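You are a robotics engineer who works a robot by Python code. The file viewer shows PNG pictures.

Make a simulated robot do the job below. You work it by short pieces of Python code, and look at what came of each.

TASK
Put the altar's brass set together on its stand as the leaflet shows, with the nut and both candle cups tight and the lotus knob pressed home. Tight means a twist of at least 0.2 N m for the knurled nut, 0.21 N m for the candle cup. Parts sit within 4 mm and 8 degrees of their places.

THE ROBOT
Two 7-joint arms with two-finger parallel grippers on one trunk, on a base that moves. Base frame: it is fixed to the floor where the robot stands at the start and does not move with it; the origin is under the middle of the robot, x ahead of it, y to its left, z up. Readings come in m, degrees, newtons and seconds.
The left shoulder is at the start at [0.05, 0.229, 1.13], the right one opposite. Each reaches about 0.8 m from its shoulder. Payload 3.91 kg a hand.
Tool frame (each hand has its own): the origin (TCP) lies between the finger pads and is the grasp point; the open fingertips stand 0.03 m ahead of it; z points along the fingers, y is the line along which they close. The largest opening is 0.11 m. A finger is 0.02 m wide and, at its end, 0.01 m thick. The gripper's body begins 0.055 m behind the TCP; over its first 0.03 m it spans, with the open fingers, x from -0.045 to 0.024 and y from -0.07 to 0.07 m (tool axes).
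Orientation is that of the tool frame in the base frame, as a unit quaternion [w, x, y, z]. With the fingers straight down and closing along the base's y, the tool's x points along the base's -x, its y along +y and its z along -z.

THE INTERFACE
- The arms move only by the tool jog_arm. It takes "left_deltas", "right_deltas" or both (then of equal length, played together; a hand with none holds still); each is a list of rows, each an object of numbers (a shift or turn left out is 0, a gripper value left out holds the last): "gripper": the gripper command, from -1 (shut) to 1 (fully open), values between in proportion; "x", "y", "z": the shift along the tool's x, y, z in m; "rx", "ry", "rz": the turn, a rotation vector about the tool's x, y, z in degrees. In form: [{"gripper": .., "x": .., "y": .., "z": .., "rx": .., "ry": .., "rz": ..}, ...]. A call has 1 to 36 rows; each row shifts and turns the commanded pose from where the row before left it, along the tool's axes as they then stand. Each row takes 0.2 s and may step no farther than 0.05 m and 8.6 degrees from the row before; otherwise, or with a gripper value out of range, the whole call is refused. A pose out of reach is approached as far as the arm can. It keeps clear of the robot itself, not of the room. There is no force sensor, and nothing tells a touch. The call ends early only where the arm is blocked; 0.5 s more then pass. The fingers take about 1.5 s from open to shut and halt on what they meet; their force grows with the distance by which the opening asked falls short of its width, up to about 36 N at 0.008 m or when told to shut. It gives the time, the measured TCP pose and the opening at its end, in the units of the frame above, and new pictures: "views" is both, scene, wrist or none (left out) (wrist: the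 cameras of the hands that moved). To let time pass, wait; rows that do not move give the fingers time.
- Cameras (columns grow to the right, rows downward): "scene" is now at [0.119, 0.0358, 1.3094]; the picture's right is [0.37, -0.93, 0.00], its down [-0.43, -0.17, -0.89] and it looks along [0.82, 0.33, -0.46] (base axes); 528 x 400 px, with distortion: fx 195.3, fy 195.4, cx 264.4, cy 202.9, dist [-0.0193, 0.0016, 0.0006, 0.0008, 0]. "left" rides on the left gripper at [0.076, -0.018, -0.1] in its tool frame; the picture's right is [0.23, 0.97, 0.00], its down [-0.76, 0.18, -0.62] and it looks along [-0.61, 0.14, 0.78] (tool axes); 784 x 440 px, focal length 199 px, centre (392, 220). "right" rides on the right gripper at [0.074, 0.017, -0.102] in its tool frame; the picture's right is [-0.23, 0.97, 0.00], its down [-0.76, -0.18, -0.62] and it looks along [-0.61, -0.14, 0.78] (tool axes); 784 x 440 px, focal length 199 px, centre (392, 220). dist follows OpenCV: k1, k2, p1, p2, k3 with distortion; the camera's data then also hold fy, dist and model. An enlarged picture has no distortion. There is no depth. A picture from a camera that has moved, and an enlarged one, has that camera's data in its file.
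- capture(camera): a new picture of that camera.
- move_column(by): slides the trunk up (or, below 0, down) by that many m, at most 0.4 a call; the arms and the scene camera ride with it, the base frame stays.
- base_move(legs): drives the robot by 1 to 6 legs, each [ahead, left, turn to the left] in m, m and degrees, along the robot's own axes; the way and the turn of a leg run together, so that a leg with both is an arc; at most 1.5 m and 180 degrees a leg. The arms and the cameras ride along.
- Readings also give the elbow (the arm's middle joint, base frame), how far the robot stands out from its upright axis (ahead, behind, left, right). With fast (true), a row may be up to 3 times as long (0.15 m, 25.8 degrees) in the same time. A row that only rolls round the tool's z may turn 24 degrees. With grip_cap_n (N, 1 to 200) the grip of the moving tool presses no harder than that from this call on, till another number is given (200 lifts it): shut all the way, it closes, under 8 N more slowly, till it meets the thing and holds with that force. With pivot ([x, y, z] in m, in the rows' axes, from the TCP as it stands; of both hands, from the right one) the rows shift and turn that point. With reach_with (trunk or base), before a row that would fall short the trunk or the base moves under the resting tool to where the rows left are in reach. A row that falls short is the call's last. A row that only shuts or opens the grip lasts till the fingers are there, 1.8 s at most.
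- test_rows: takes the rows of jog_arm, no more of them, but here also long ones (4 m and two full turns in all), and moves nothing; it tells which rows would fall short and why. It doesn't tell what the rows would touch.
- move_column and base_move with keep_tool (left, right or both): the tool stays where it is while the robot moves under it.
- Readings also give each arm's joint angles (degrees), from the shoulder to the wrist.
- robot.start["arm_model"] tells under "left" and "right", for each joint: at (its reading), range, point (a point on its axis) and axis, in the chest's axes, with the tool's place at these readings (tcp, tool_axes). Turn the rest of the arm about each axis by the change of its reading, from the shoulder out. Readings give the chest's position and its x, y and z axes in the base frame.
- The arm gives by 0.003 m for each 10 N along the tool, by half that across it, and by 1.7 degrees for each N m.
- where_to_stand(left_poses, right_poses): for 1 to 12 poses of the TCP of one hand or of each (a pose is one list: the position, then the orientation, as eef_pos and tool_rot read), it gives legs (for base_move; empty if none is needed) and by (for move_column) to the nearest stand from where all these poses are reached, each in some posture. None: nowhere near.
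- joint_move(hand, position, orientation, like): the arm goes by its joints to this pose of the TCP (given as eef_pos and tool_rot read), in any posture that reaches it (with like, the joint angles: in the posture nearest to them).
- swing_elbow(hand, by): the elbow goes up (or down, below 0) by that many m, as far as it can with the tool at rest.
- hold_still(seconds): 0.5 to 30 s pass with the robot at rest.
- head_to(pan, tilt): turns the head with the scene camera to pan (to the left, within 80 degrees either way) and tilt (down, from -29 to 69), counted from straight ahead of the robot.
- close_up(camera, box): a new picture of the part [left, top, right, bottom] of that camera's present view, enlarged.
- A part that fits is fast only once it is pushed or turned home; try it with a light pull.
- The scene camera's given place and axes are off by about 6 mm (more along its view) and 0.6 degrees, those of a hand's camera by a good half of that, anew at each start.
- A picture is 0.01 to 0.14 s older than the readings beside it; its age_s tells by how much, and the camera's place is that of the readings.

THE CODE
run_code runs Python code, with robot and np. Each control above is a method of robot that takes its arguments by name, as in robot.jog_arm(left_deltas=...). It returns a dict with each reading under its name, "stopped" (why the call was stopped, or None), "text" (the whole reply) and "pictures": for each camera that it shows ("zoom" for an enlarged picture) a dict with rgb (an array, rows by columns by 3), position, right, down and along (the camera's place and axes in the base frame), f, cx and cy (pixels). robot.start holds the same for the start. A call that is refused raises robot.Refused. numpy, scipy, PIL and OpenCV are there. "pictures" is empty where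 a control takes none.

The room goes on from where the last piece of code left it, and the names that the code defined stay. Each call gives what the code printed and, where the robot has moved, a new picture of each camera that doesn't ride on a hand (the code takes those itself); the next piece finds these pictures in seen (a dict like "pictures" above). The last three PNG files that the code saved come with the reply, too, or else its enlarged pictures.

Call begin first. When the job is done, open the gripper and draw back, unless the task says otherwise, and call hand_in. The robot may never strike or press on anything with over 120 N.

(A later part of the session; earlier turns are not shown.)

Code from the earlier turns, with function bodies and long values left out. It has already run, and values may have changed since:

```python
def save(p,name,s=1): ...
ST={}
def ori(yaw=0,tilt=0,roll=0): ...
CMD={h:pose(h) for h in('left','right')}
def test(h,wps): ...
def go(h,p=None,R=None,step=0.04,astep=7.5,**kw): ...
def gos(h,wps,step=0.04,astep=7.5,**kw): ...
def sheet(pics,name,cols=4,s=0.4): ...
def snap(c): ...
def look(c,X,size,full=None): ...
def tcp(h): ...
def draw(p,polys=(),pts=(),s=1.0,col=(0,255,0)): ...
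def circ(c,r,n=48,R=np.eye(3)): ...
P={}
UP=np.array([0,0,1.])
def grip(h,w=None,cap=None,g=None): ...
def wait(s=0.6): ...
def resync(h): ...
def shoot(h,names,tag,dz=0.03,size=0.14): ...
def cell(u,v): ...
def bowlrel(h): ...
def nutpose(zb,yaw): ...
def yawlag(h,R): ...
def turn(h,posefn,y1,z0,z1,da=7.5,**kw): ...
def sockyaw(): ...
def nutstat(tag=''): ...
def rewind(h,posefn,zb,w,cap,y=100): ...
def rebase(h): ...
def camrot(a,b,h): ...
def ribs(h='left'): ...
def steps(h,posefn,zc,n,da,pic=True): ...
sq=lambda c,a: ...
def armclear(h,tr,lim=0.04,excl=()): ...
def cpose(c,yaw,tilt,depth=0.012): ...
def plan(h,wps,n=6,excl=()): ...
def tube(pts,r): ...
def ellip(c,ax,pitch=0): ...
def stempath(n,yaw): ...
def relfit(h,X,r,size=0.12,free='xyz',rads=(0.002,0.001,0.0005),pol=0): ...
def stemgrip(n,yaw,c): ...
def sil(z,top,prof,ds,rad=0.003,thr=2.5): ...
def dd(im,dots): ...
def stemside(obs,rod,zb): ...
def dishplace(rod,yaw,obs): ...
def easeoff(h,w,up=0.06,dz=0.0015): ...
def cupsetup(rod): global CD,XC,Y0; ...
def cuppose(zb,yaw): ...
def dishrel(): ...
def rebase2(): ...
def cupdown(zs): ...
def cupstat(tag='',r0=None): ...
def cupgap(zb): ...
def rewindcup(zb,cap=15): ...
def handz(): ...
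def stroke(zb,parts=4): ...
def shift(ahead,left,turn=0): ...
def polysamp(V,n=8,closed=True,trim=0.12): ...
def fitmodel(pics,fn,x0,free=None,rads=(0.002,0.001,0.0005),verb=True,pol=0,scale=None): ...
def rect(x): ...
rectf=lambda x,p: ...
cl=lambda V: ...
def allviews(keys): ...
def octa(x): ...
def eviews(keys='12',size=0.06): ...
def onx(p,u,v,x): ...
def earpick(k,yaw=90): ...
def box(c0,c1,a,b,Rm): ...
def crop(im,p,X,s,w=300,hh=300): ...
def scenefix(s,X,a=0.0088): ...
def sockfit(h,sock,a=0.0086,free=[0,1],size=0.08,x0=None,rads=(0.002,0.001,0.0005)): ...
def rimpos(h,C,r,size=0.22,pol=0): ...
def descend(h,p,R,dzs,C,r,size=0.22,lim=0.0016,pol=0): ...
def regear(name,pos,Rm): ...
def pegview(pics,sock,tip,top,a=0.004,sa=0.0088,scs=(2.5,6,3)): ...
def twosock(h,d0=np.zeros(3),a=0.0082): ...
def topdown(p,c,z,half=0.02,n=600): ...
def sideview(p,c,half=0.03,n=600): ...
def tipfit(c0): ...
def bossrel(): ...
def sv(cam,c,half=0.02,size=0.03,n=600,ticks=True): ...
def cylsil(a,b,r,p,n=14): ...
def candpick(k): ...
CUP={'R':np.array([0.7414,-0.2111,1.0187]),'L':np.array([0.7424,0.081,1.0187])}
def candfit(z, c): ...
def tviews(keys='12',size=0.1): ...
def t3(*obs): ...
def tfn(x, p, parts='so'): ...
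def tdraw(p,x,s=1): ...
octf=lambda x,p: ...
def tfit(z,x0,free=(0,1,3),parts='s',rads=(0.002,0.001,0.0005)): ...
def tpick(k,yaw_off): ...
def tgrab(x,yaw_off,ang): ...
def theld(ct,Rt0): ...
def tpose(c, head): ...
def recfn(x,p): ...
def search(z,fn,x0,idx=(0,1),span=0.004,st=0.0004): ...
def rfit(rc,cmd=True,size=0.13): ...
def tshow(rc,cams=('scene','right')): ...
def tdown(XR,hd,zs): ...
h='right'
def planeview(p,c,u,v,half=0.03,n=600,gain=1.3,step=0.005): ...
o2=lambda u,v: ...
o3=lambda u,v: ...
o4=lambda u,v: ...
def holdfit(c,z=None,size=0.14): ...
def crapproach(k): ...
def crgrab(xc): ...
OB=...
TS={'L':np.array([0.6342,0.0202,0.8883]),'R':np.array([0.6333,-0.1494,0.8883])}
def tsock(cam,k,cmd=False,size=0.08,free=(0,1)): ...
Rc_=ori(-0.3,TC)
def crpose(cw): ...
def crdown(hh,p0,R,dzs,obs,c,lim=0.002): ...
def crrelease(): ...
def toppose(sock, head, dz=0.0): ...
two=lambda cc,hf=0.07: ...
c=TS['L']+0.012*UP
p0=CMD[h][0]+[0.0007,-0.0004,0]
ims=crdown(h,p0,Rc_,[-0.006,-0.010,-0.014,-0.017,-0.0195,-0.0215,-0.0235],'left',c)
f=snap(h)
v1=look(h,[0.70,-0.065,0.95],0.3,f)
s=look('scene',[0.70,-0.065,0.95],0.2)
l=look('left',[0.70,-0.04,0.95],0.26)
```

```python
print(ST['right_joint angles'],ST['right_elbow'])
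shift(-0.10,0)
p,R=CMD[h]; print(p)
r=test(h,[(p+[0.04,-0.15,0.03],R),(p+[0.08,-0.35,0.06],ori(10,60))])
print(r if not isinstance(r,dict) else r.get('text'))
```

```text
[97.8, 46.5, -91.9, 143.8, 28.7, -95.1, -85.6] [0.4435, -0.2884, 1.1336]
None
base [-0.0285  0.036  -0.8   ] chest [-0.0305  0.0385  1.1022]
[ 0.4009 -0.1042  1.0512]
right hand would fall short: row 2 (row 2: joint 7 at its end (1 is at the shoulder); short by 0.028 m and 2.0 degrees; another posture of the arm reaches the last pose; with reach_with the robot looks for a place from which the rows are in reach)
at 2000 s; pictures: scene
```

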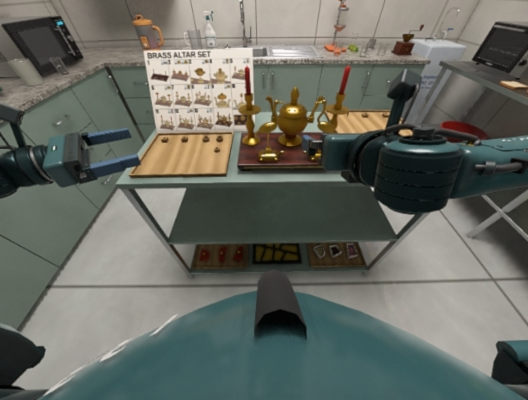

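```python
wps=[(np.array([0.47,-0.14,1.06]),R),(np.array([0.51,-0.28,1.08]),R),(np.array([0.52,-0.42,1.10]),R)]
r=test(h,wps); print(r if not isinstance(r,dict) else r.get('text'))
gos(h,wps,step=0.035); wait(); print(ST['right_joint angles'])
s=look('scene',[0.70,-0.065,0.96],0.42); save(s,'a.png',2.6)
# overlay of the intended places
pol=[]
for k in 'LR':
    c=CUP[k]; pol+=[circ(c,0.014),circ([c[0],c[1],0.970],0.0378),circ([c[0],c[1],1.0845],0.0078),circ([c[0],c[1],0.855],0.03)]
    pol+=[cl(rect([*TS[k],0.0092,0.0092,0])),cl(rect([*P['s'+k],0.0088,0.0088,0]))]
pol+=[circ(P['boss'],0.0109),circ(P['boss']+0.036*UP,0.002)]
ims=[draw(look('scene',X,0.2),pol,s=1.2) for X in ([0.70,0.04,0.97],[0.70,-0.17,0.97])]+[draw(look(c,[0.70,-0.065,0.96],0.3),pol) for c in('left','right')]
sheet(ims,'b.png',2,1.2)
```

```text
every row is in reach
right at [ 0.5194 -0.4195  1.0992] err mm [-0.6  0.5 -0.8] deg [-0.05  0.02  0.03] open 0.11 t 2003.1
[98.6, 84.9, -86.4, 104.3, 64.8, -38.6, -149.2]
at 2004 s; pictures: scene, a.png, b.png
```

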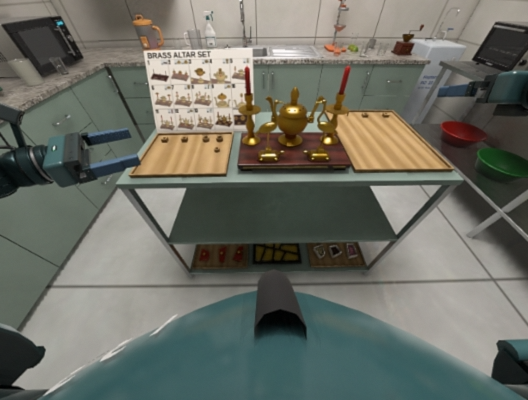

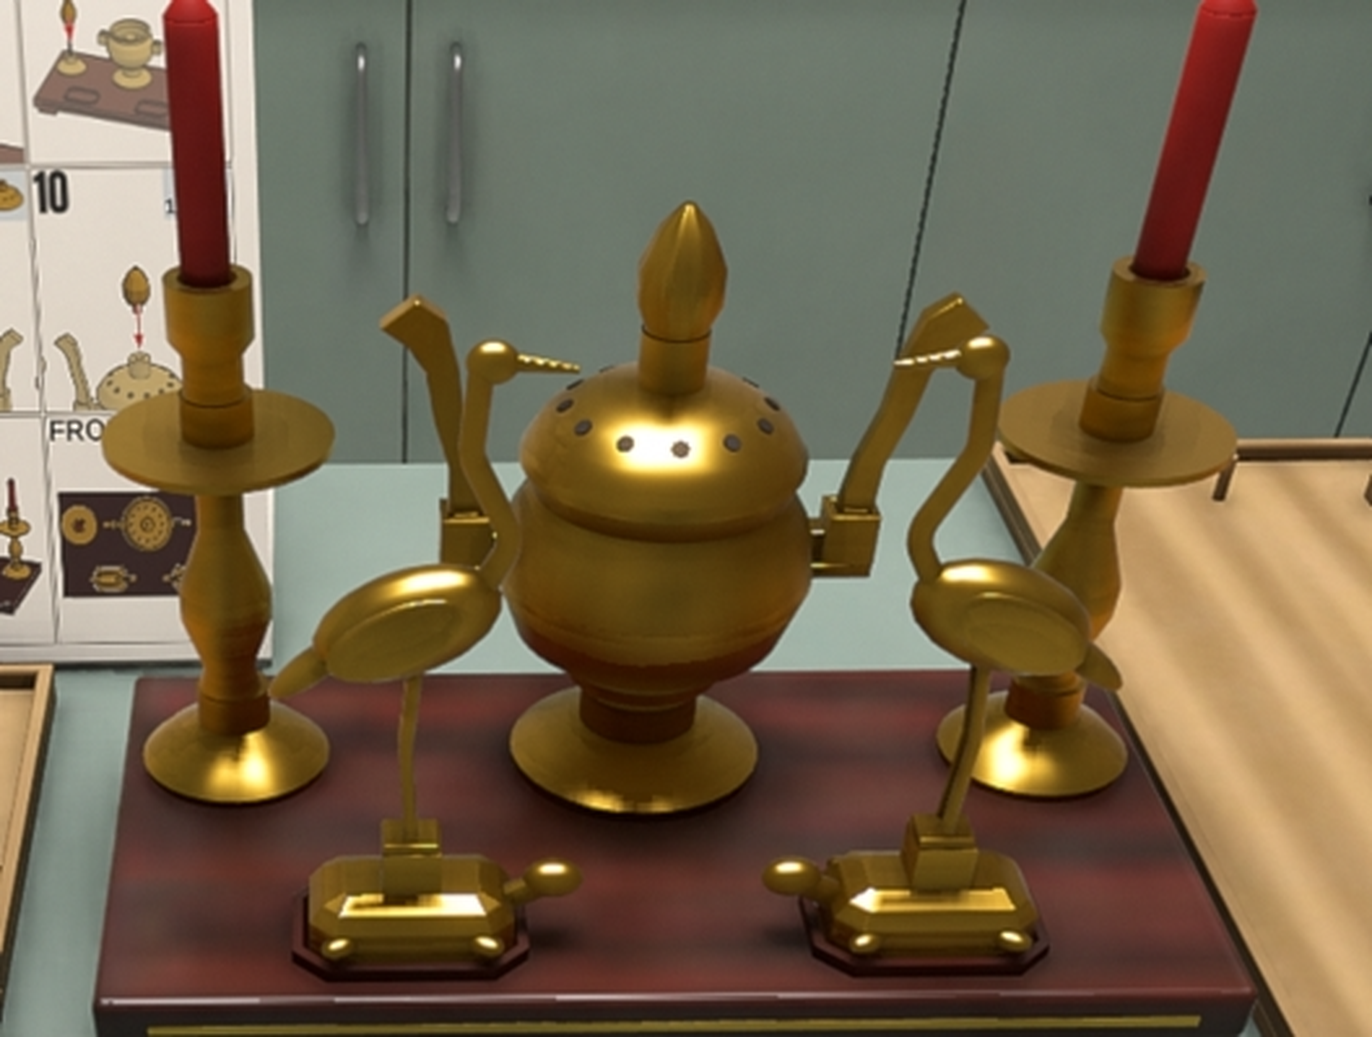

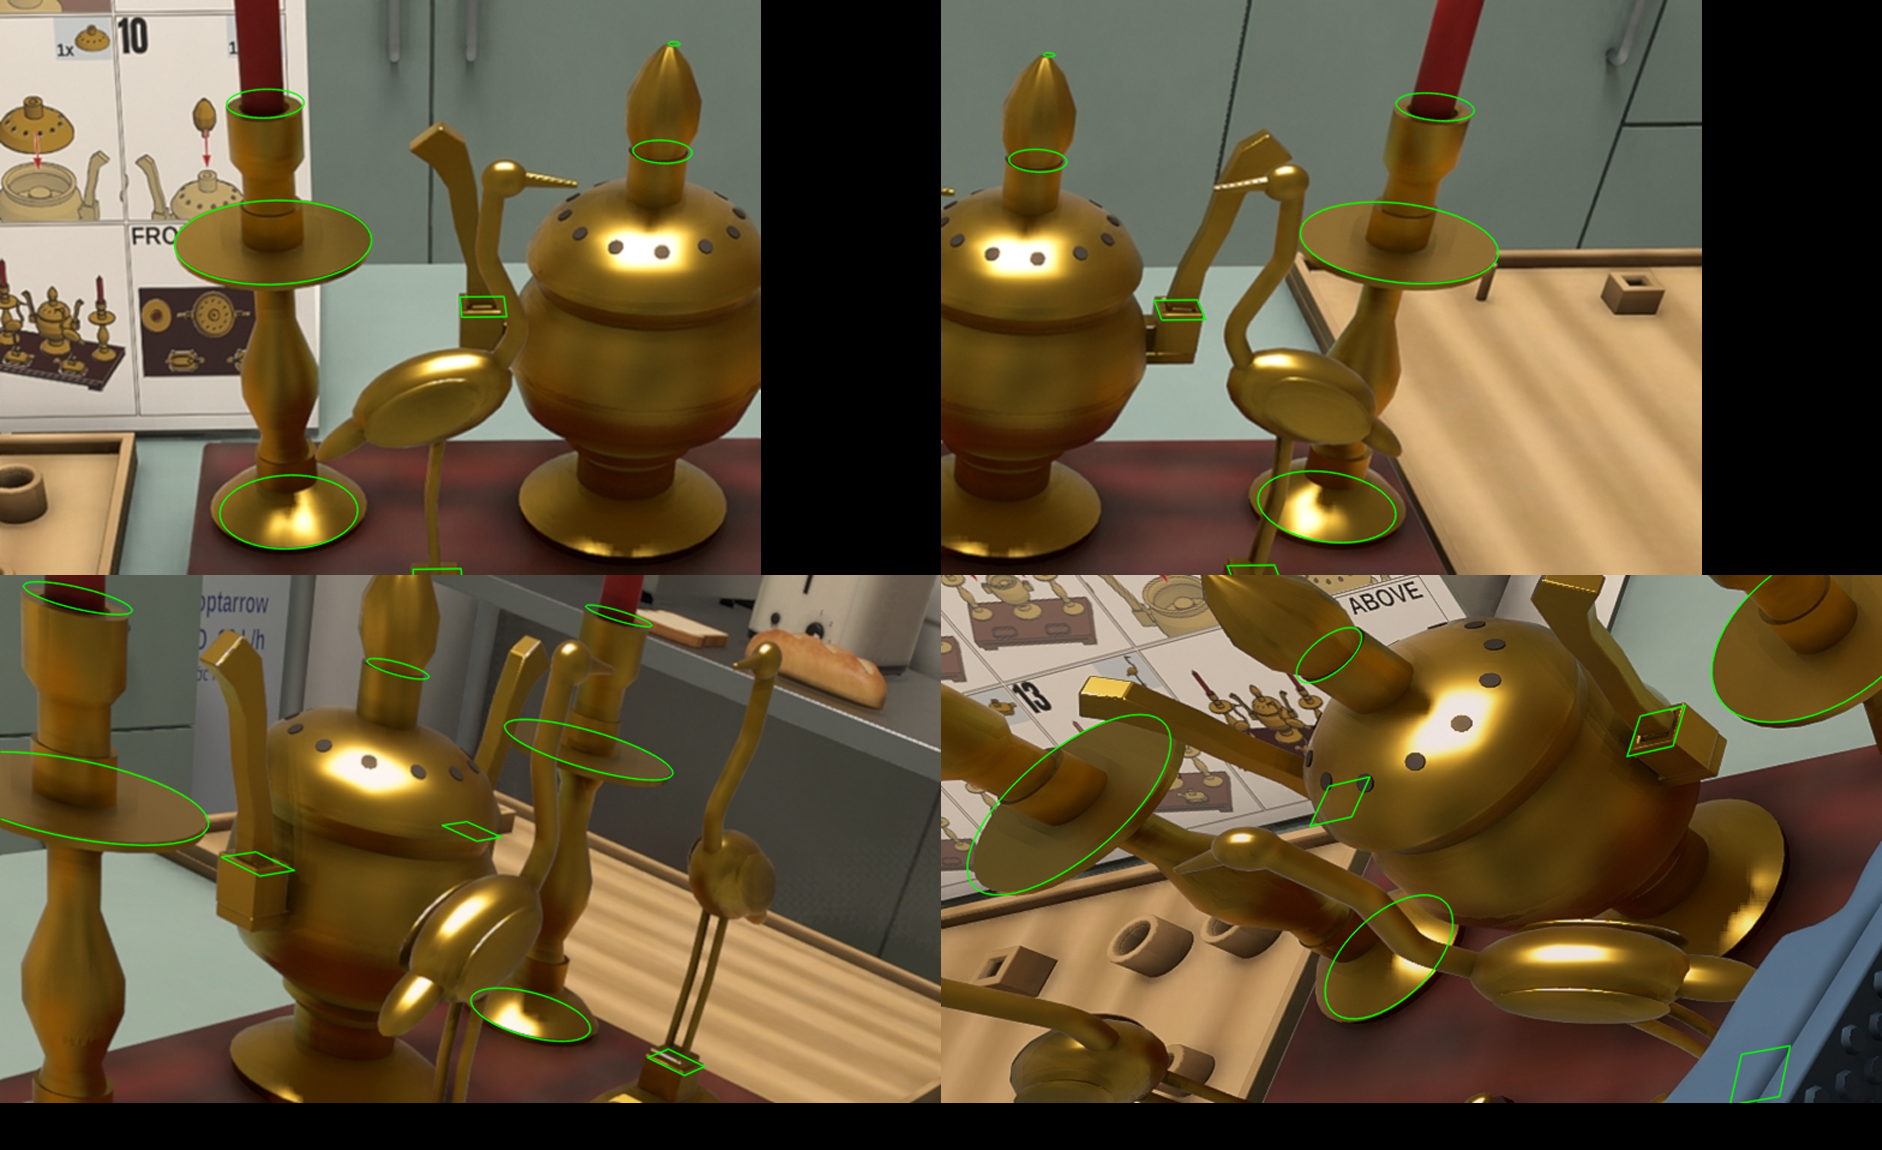

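```python
robot.hold_still(seconds=3); wait()
ims=[]
for k in 'LR':
    c=np.array([*CUP[k][:2],1.04])
    ims+=[sv('scene',c,half=0.07,size=0.06,n=460),sv('left' if k=='L' else 'right',c,half=0.07,size=0.1,n=460)]
for k in 'LR':
    c=TS[k]+0.06*UP
    ims+=[planeview(look('scene',c,0.07),c,[0,-1,0],UP,0.095,460,step=0.01),sv('left',c,half=0.095,size=0.12,n=460)]
sheet(ims,'a.png',4,1); print(ST['left_opening'],ST['right_opening'],tcp('left')[0],tcp('right')[0])
```

```text
scene right dir [ 0.06 -1.    0.  ] elev 17.3 px/mm 3.285714285714285
left right dir [-0.69 -0.72  0.  ] elev 7.6 px/mm 3.285714285714285
scene right dir [-0.36 -0.93  0.  ] elev 16.2 px/mm 3.285714285714285
right right dir [ 0.62 -0.78  0.  ] elev 24.0 px/mm 3.285714285714285
left right dir [-0.85 -0.52  0.  ] elev 18.6 px/mm 2.4210526315789473
left right dir [-0.92 -0.39  0.  ] elev 14.3 px/mm 2.4210526315789473
0.1095 0.11 [0.4287 0.3334 1.0296] [ 0.5197 -0.4202  1.0991]
at 2007 s; pictures: scene, a.png
```

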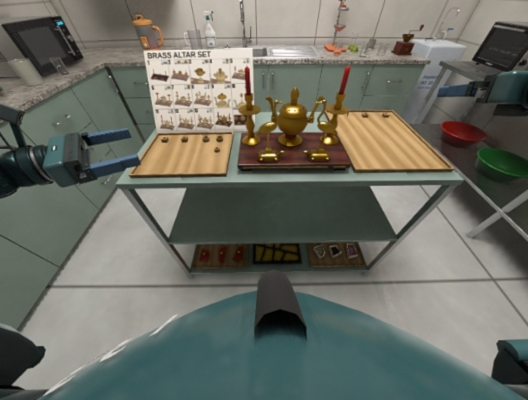

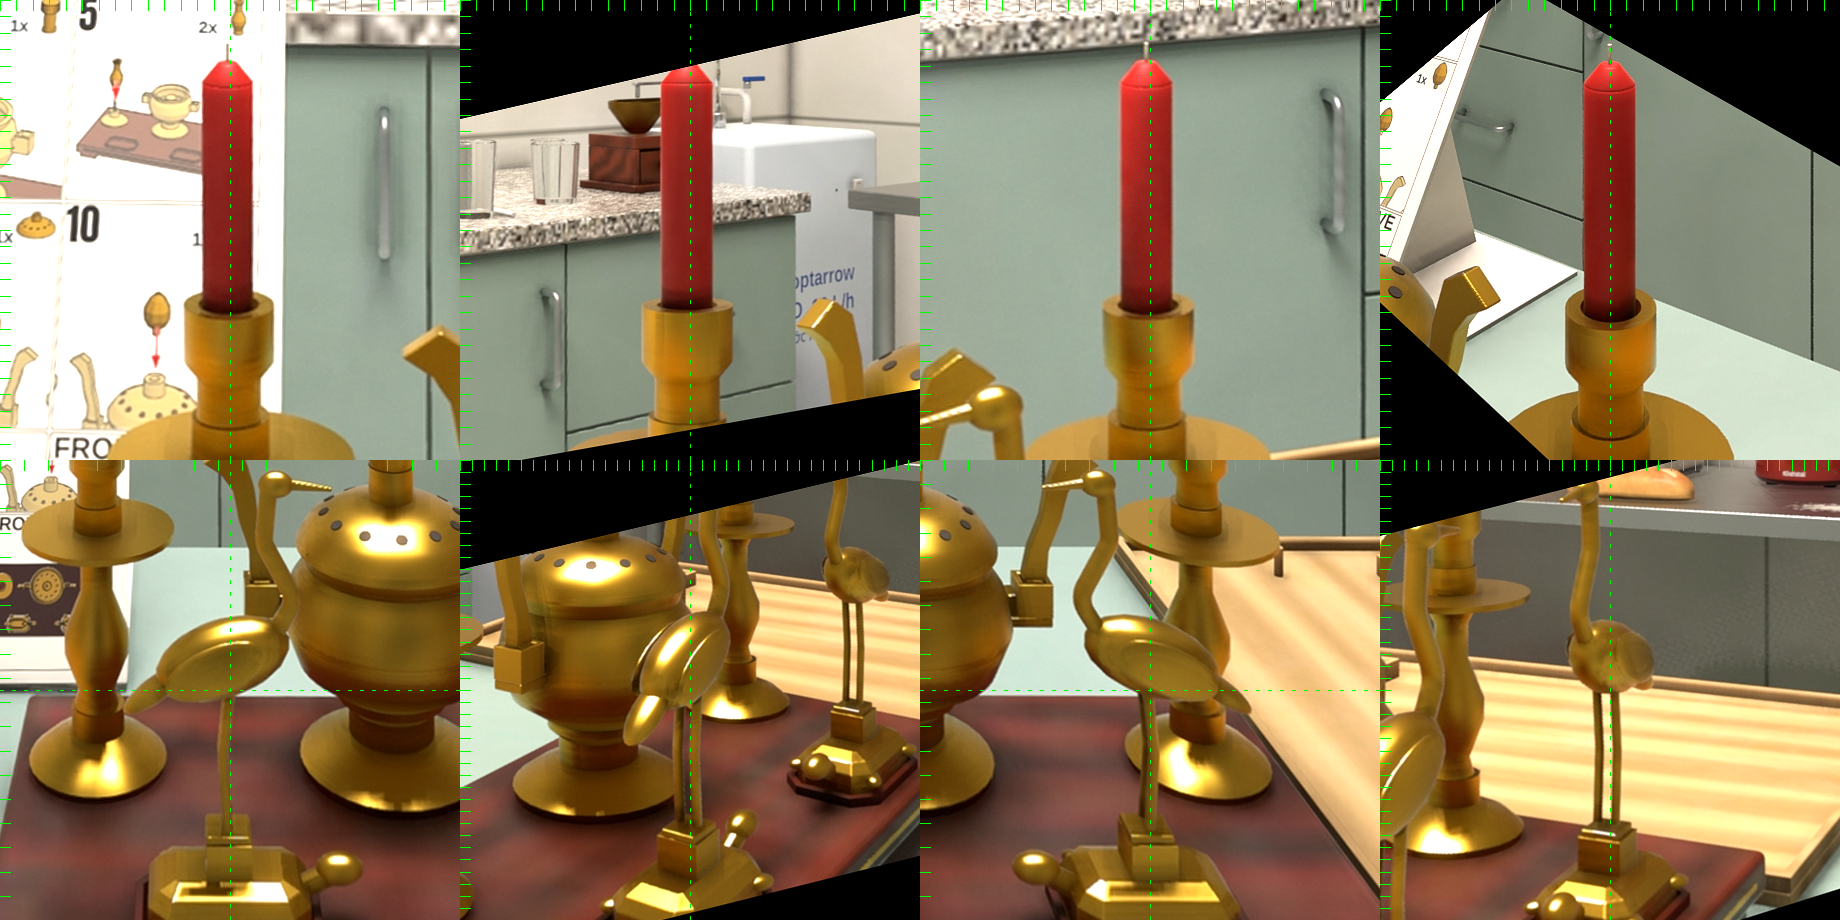

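Request:
hand_in()

```text
Handed in.
```

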